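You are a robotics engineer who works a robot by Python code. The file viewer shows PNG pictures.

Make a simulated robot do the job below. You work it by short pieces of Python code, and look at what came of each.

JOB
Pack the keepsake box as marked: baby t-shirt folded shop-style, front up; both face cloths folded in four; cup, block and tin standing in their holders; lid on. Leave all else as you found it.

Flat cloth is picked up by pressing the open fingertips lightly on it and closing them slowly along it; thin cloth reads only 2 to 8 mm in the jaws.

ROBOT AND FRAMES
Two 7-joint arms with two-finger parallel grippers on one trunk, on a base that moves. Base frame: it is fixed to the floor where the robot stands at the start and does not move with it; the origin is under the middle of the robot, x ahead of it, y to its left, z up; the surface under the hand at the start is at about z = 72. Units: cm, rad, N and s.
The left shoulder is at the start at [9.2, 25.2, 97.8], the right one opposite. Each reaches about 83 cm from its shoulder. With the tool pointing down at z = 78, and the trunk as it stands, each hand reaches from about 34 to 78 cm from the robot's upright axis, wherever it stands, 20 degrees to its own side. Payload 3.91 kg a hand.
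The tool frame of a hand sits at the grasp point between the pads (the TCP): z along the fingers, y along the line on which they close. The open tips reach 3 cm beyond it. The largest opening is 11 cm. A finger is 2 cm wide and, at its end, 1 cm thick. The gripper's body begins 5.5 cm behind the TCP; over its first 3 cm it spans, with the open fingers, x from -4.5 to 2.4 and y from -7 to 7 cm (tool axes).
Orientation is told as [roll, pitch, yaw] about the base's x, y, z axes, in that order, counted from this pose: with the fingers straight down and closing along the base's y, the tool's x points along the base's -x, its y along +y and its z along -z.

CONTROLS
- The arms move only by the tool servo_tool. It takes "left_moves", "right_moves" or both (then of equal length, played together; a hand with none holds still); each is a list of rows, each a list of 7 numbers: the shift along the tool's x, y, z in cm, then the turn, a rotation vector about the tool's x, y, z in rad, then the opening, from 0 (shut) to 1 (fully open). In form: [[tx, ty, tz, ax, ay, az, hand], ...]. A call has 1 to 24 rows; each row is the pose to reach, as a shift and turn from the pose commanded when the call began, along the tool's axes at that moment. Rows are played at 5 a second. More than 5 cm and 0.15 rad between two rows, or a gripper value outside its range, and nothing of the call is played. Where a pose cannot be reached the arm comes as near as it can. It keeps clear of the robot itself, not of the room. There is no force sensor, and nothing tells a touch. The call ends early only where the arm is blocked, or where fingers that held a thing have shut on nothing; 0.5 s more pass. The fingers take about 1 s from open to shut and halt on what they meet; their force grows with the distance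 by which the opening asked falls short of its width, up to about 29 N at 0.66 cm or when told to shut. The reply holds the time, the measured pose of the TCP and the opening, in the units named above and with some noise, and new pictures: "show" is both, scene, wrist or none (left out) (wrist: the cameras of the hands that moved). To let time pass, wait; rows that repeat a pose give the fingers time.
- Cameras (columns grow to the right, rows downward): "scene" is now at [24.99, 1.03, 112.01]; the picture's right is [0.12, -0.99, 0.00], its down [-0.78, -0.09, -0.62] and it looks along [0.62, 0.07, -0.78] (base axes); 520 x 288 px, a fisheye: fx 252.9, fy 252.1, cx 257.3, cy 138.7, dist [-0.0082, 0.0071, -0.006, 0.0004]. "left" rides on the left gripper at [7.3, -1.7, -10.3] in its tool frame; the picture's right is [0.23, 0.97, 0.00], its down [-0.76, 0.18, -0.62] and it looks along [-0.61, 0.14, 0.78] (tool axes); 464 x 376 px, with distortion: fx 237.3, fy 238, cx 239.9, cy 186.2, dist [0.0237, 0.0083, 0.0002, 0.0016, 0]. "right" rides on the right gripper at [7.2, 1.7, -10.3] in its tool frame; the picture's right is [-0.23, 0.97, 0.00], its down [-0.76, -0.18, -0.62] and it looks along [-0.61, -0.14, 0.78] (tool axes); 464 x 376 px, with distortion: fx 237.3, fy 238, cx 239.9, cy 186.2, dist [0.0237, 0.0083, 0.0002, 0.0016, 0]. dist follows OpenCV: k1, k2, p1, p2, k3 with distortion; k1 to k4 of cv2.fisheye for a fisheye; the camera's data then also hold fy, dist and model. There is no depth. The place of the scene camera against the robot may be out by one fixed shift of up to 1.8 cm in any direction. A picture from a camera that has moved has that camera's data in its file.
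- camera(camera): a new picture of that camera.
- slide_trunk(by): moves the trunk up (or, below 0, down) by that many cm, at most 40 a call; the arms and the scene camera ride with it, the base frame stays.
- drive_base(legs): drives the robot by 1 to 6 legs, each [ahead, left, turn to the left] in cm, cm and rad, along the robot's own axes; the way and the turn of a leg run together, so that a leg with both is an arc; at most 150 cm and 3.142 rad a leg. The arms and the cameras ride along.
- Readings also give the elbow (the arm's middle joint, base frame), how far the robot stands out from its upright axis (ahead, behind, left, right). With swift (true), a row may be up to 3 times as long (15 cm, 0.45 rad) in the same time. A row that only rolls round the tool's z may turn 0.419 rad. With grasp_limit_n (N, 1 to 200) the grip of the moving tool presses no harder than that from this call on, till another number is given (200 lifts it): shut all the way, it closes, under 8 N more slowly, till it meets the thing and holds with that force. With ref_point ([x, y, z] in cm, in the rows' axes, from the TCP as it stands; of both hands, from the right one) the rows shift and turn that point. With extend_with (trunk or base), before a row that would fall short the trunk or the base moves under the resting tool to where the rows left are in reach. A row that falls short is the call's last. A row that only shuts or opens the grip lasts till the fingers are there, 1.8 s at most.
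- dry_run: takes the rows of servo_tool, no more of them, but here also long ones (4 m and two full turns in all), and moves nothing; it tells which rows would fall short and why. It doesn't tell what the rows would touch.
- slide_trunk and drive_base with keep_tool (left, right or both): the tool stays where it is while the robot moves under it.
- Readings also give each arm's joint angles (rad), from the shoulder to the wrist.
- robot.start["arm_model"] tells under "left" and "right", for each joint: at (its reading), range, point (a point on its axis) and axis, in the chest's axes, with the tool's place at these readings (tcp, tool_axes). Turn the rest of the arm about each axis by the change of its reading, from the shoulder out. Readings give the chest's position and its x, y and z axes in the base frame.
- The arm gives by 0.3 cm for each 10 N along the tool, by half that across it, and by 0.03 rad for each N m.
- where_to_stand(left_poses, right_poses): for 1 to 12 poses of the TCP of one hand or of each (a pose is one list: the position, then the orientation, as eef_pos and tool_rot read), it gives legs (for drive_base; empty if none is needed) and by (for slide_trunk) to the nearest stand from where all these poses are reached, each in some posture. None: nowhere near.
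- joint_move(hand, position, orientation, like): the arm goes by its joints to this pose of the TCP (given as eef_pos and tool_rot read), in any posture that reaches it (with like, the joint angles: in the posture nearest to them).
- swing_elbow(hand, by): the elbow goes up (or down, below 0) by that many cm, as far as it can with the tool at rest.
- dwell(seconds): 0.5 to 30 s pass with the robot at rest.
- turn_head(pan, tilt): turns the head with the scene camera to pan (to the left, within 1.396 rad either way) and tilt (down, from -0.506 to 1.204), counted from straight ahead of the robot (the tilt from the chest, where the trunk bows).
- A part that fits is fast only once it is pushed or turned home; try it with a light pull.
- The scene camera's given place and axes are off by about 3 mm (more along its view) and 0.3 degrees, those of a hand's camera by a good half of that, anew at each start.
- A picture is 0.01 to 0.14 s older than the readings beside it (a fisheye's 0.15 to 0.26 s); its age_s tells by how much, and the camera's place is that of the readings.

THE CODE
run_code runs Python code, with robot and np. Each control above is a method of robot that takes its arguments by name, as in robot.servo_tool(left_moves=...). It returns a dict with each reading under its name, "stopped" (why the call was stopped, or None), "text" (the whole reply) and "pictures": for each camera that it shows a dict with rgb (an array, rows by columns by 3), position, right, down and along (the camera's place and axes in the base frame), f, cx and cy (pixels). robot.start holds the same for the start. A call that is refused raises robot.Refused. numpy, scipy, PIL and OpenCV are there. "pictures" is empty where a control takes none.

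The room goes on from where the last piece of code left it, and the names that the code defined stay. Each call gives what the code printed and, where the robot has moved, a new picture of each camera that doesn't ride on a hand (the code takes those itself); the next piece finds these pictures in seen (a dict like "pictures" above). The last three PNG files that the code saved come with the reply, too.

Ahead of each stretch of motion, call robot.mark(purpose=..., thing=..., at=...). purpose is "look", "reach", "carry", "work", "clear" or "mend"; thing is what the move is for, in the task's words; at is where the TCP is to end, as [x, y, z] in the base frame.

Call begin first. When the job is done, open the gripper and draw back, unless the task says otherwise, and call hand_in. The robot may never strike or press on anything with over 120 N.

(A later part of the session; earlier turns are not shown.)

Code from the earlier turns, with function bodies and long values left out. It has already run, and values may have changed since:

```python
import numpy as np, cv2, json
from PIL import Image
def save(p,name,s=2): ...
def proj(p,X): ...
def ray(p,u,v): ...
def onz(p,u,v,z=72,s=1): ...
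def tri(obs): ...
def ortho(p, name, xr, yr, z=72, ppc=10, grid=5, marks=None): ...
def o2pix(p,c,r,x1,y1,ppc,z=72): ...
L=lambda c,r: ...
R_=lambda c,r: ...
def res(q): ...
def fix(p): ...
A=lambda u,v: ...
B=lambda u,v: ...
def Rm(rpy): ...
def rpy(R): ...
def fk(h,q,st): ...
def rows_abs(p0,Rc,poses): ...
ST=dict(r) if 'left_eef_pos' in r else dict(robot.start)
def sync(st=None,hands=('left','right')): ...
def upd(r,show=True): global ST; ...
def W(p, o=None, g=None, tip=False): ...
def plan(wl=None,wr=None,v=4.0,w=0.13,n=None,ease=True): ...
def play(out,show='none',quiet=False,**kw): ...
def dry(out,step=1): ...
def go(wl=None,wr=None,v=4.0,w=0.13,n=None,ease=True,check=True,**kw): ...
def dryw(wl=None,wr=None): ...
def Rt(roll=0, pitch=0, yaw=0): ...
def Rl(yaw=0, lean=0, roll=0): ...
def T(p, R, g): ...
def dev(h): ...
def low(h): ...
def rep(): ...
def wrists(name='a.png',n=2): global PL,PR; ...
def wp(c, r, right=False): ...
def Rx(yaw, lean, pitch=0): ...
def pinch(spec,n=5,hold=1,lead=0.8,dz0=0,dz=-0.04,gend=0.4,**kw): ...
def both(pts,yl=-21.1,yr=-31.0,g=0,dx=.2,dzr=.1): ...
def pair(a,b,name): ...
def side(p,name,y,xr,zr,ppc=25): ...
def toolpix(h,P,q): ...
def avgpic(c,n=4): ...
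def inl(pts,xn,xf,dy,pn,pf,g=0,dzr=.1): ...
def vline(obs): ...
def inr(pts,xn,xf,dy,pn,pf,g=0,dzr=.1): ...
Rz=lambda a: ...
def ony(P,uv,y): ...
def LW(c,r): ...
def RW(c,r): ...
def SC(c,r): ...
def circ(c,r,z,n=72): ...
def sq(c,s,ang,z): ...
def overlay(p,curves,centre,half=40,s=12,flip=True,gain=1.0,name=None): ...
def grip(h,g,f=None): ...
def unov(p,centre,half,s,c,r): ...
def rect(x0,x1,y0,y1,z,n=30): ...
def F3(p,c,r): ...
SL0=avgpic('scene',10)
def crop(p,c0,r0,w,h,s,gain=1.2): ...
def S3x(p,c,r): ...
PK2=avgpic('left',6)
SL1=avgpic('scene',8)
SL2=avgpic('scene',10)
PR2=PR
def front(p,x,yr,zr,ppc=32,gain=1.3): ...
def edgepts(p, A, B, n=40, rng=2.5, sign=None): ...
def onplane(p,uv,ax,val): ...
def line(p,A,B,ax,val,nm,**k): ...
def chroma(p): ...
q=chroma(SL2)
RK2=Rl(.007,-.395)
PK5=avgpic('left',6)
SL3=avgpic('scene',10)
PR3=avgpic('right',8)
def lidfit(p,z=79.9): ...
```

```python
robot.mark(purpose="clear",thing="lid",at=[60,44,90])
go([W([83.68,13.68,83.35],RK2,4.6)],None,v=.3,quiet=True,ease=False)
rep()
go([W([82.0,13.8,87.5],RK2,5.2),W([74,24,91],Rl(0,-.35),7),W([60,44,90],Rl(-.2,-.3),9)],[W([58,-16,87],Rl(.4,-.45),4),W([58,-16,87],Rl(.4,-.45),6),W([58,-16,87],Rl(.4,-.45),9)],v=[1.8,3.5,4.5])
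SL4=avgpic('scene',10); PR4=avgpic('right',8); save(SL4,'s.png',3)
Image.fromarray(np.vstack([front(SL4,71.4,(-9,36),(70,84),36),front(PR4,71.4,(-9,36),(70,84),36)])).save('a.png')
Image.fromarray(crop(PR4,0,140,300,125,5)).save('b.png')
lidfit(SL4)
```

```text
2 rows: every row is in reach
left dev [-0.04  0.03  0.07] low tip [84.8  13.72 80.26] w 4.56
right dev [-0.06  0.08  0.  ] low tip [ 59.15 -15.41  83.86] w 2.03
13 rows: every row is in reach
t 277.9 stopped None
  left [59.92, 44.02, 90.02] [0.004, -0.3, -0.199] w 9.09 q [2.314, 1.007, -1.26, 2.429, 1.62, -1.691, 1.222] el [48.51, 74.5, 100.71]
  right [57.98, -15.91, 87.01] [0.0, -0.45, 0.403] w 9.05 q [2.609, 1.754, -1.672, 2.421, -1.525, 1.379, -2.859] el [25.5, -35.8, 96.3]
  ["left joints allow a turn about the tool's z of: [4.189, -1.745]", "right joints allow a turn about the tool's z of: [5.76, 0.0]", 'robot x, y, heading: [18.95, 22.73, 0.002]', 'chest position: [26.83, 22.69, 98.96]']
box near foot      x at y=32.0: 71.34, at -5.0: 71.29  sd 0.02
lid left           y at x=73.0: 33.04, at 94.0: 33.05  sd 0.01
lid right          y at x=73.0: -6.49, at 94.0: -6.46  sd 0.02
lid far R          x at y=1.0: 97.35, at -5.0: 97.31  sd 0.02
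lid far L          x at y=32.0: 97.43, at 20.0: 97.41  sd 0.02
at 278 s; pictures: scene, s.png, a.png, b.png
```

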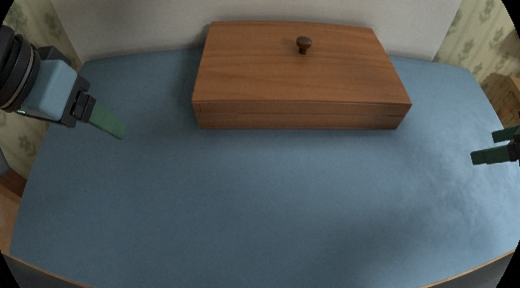

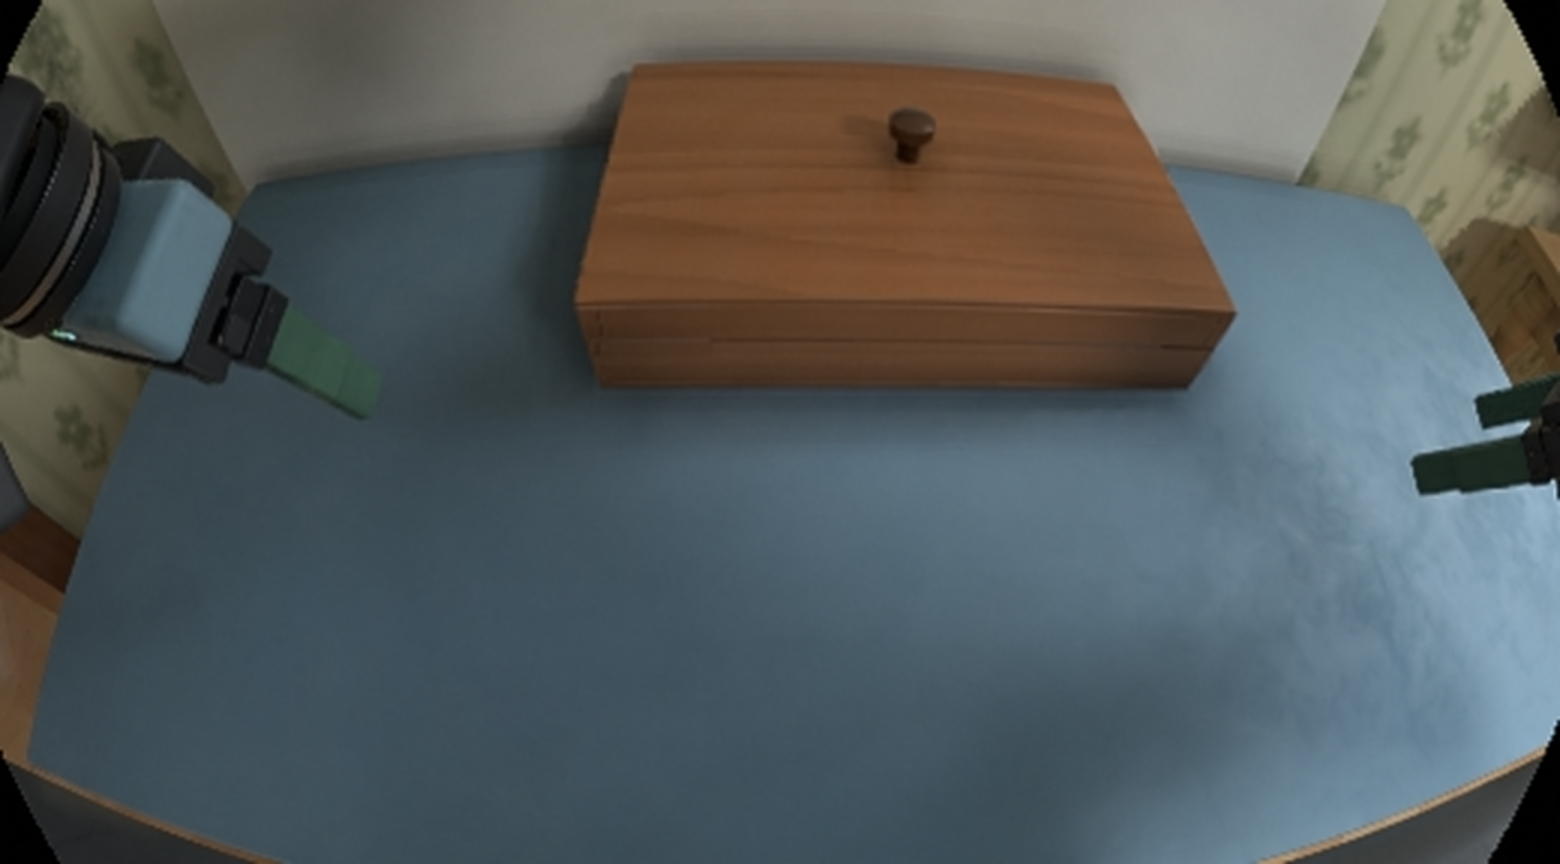

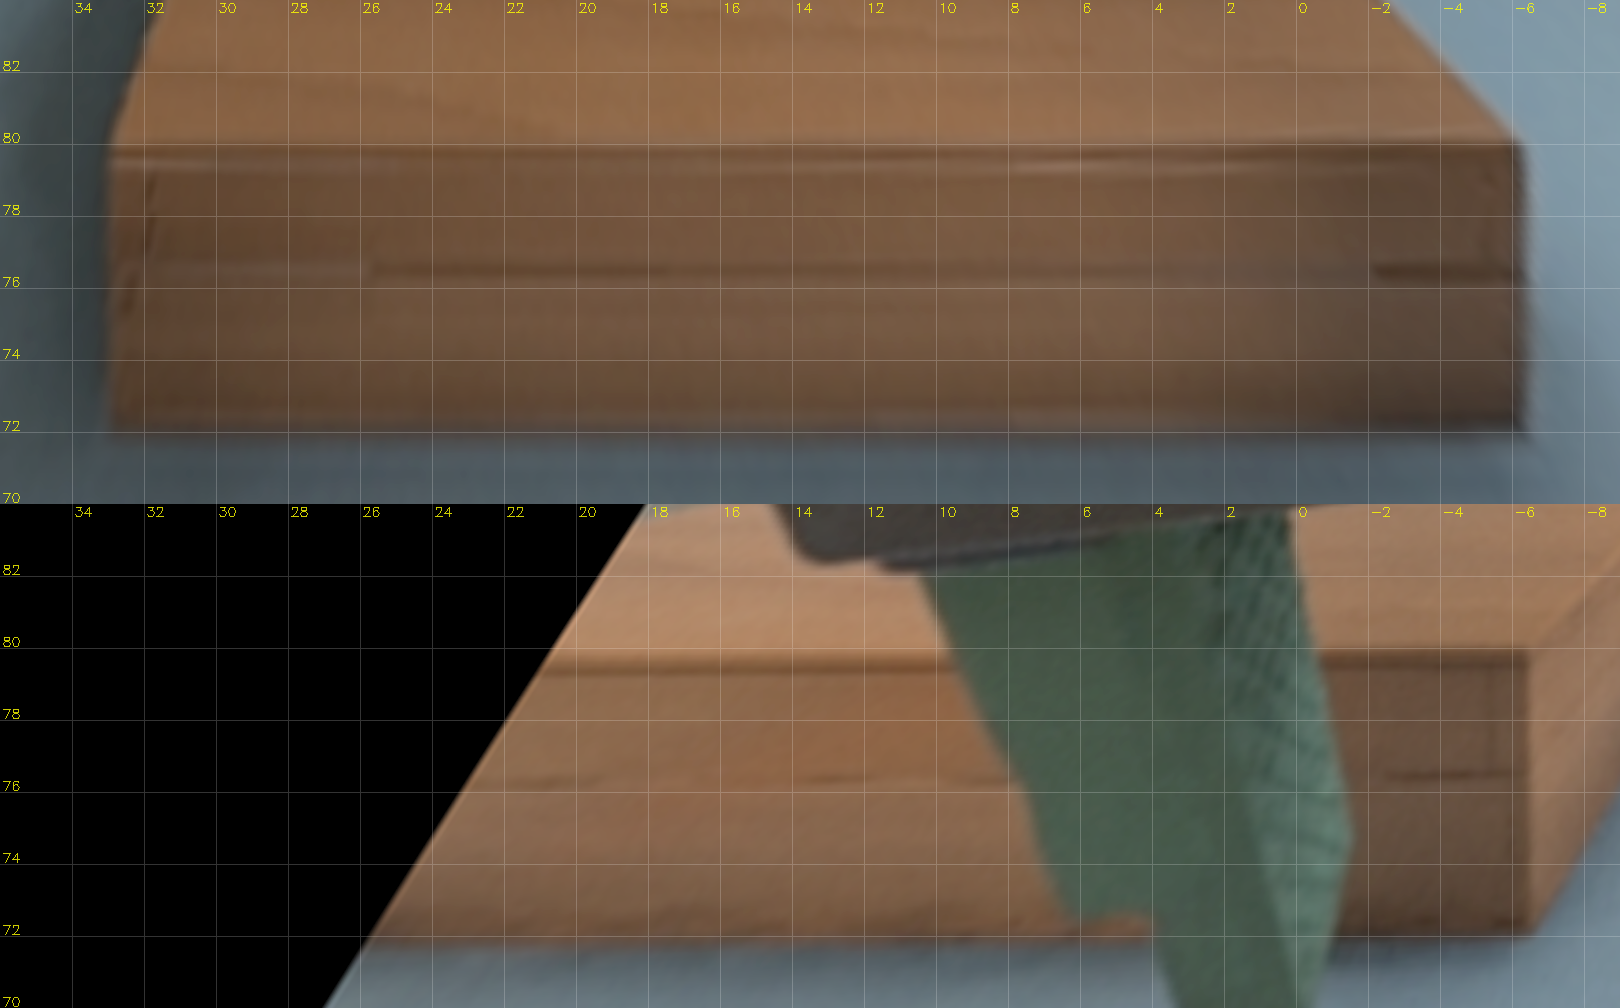

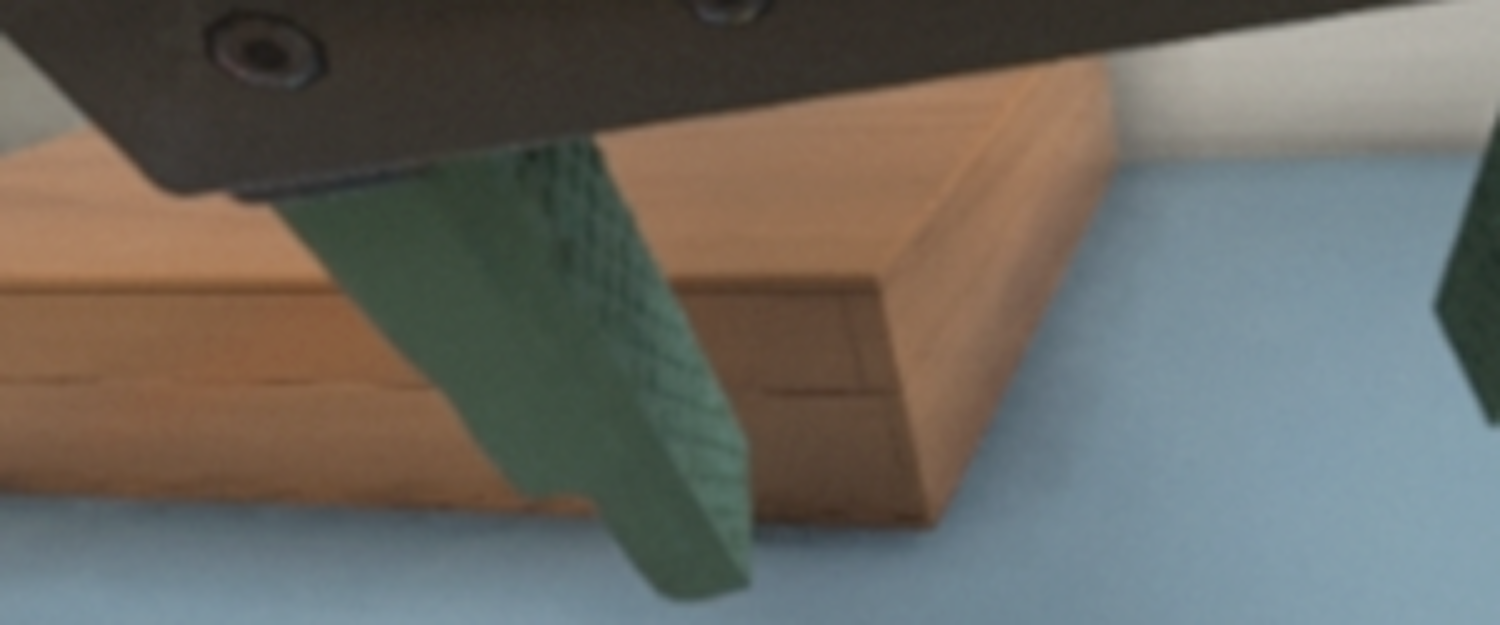

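```python
PL=avgpic('left',6); Image.fromarray(PL['rgb'][::-1,::-1]).resize((1392,1128),Image.BICUBIC).save('a.png')
```

```text
at 278 s; pictures: a.png
```

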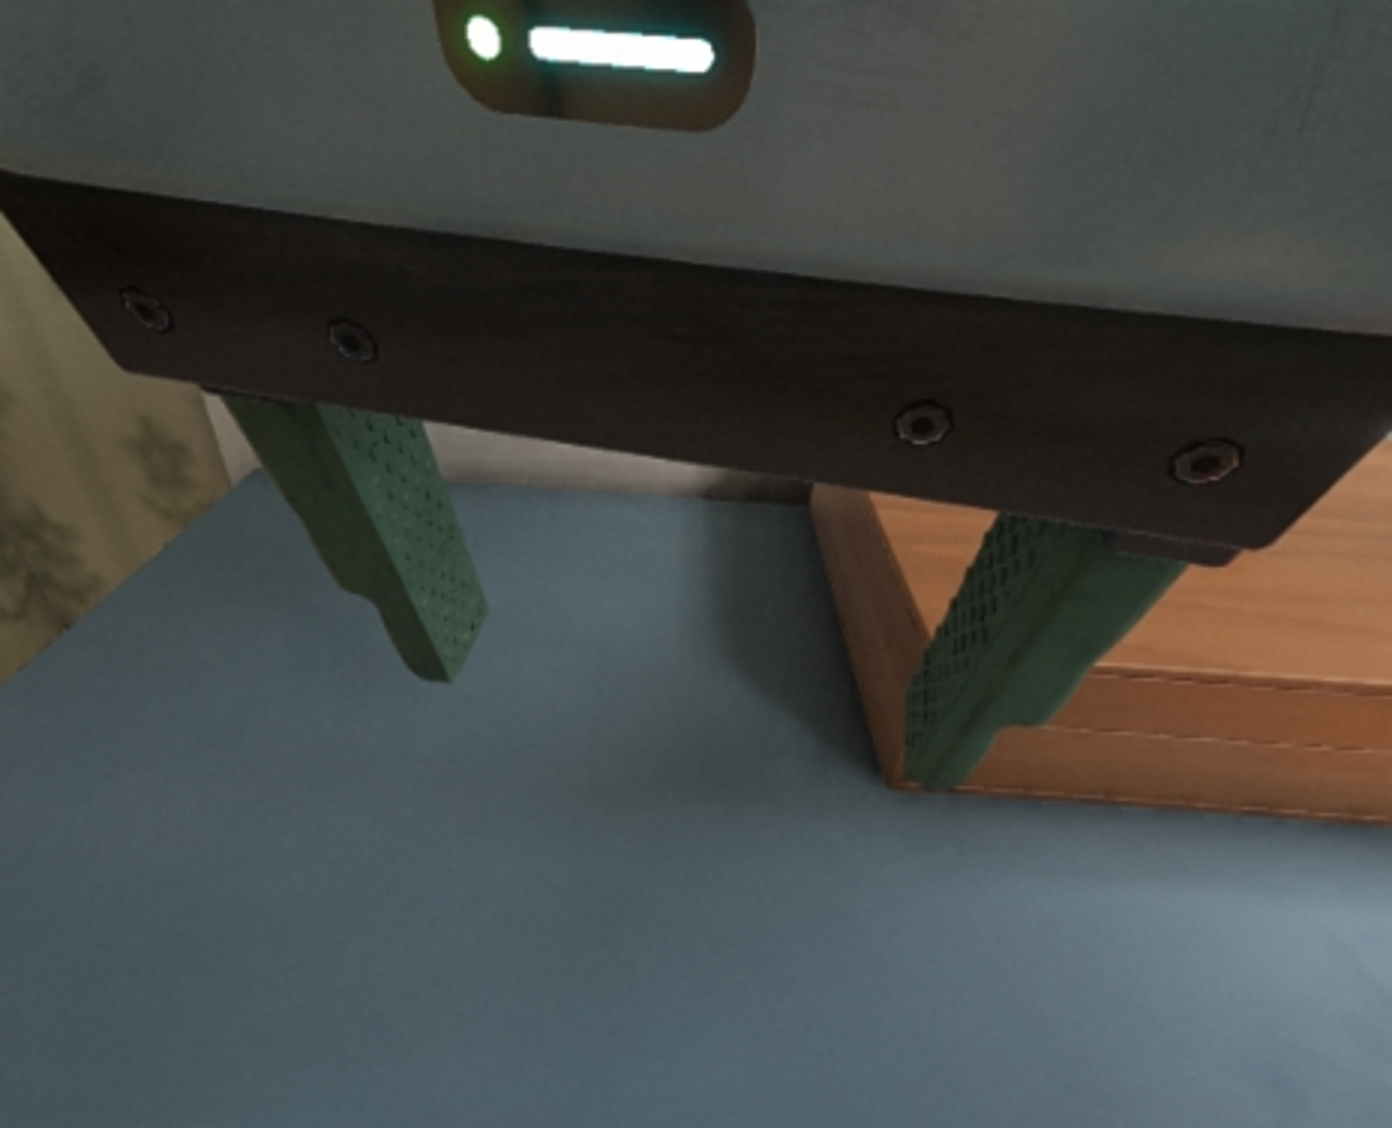

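Request:
hand_in()

```text
Handed in.
```

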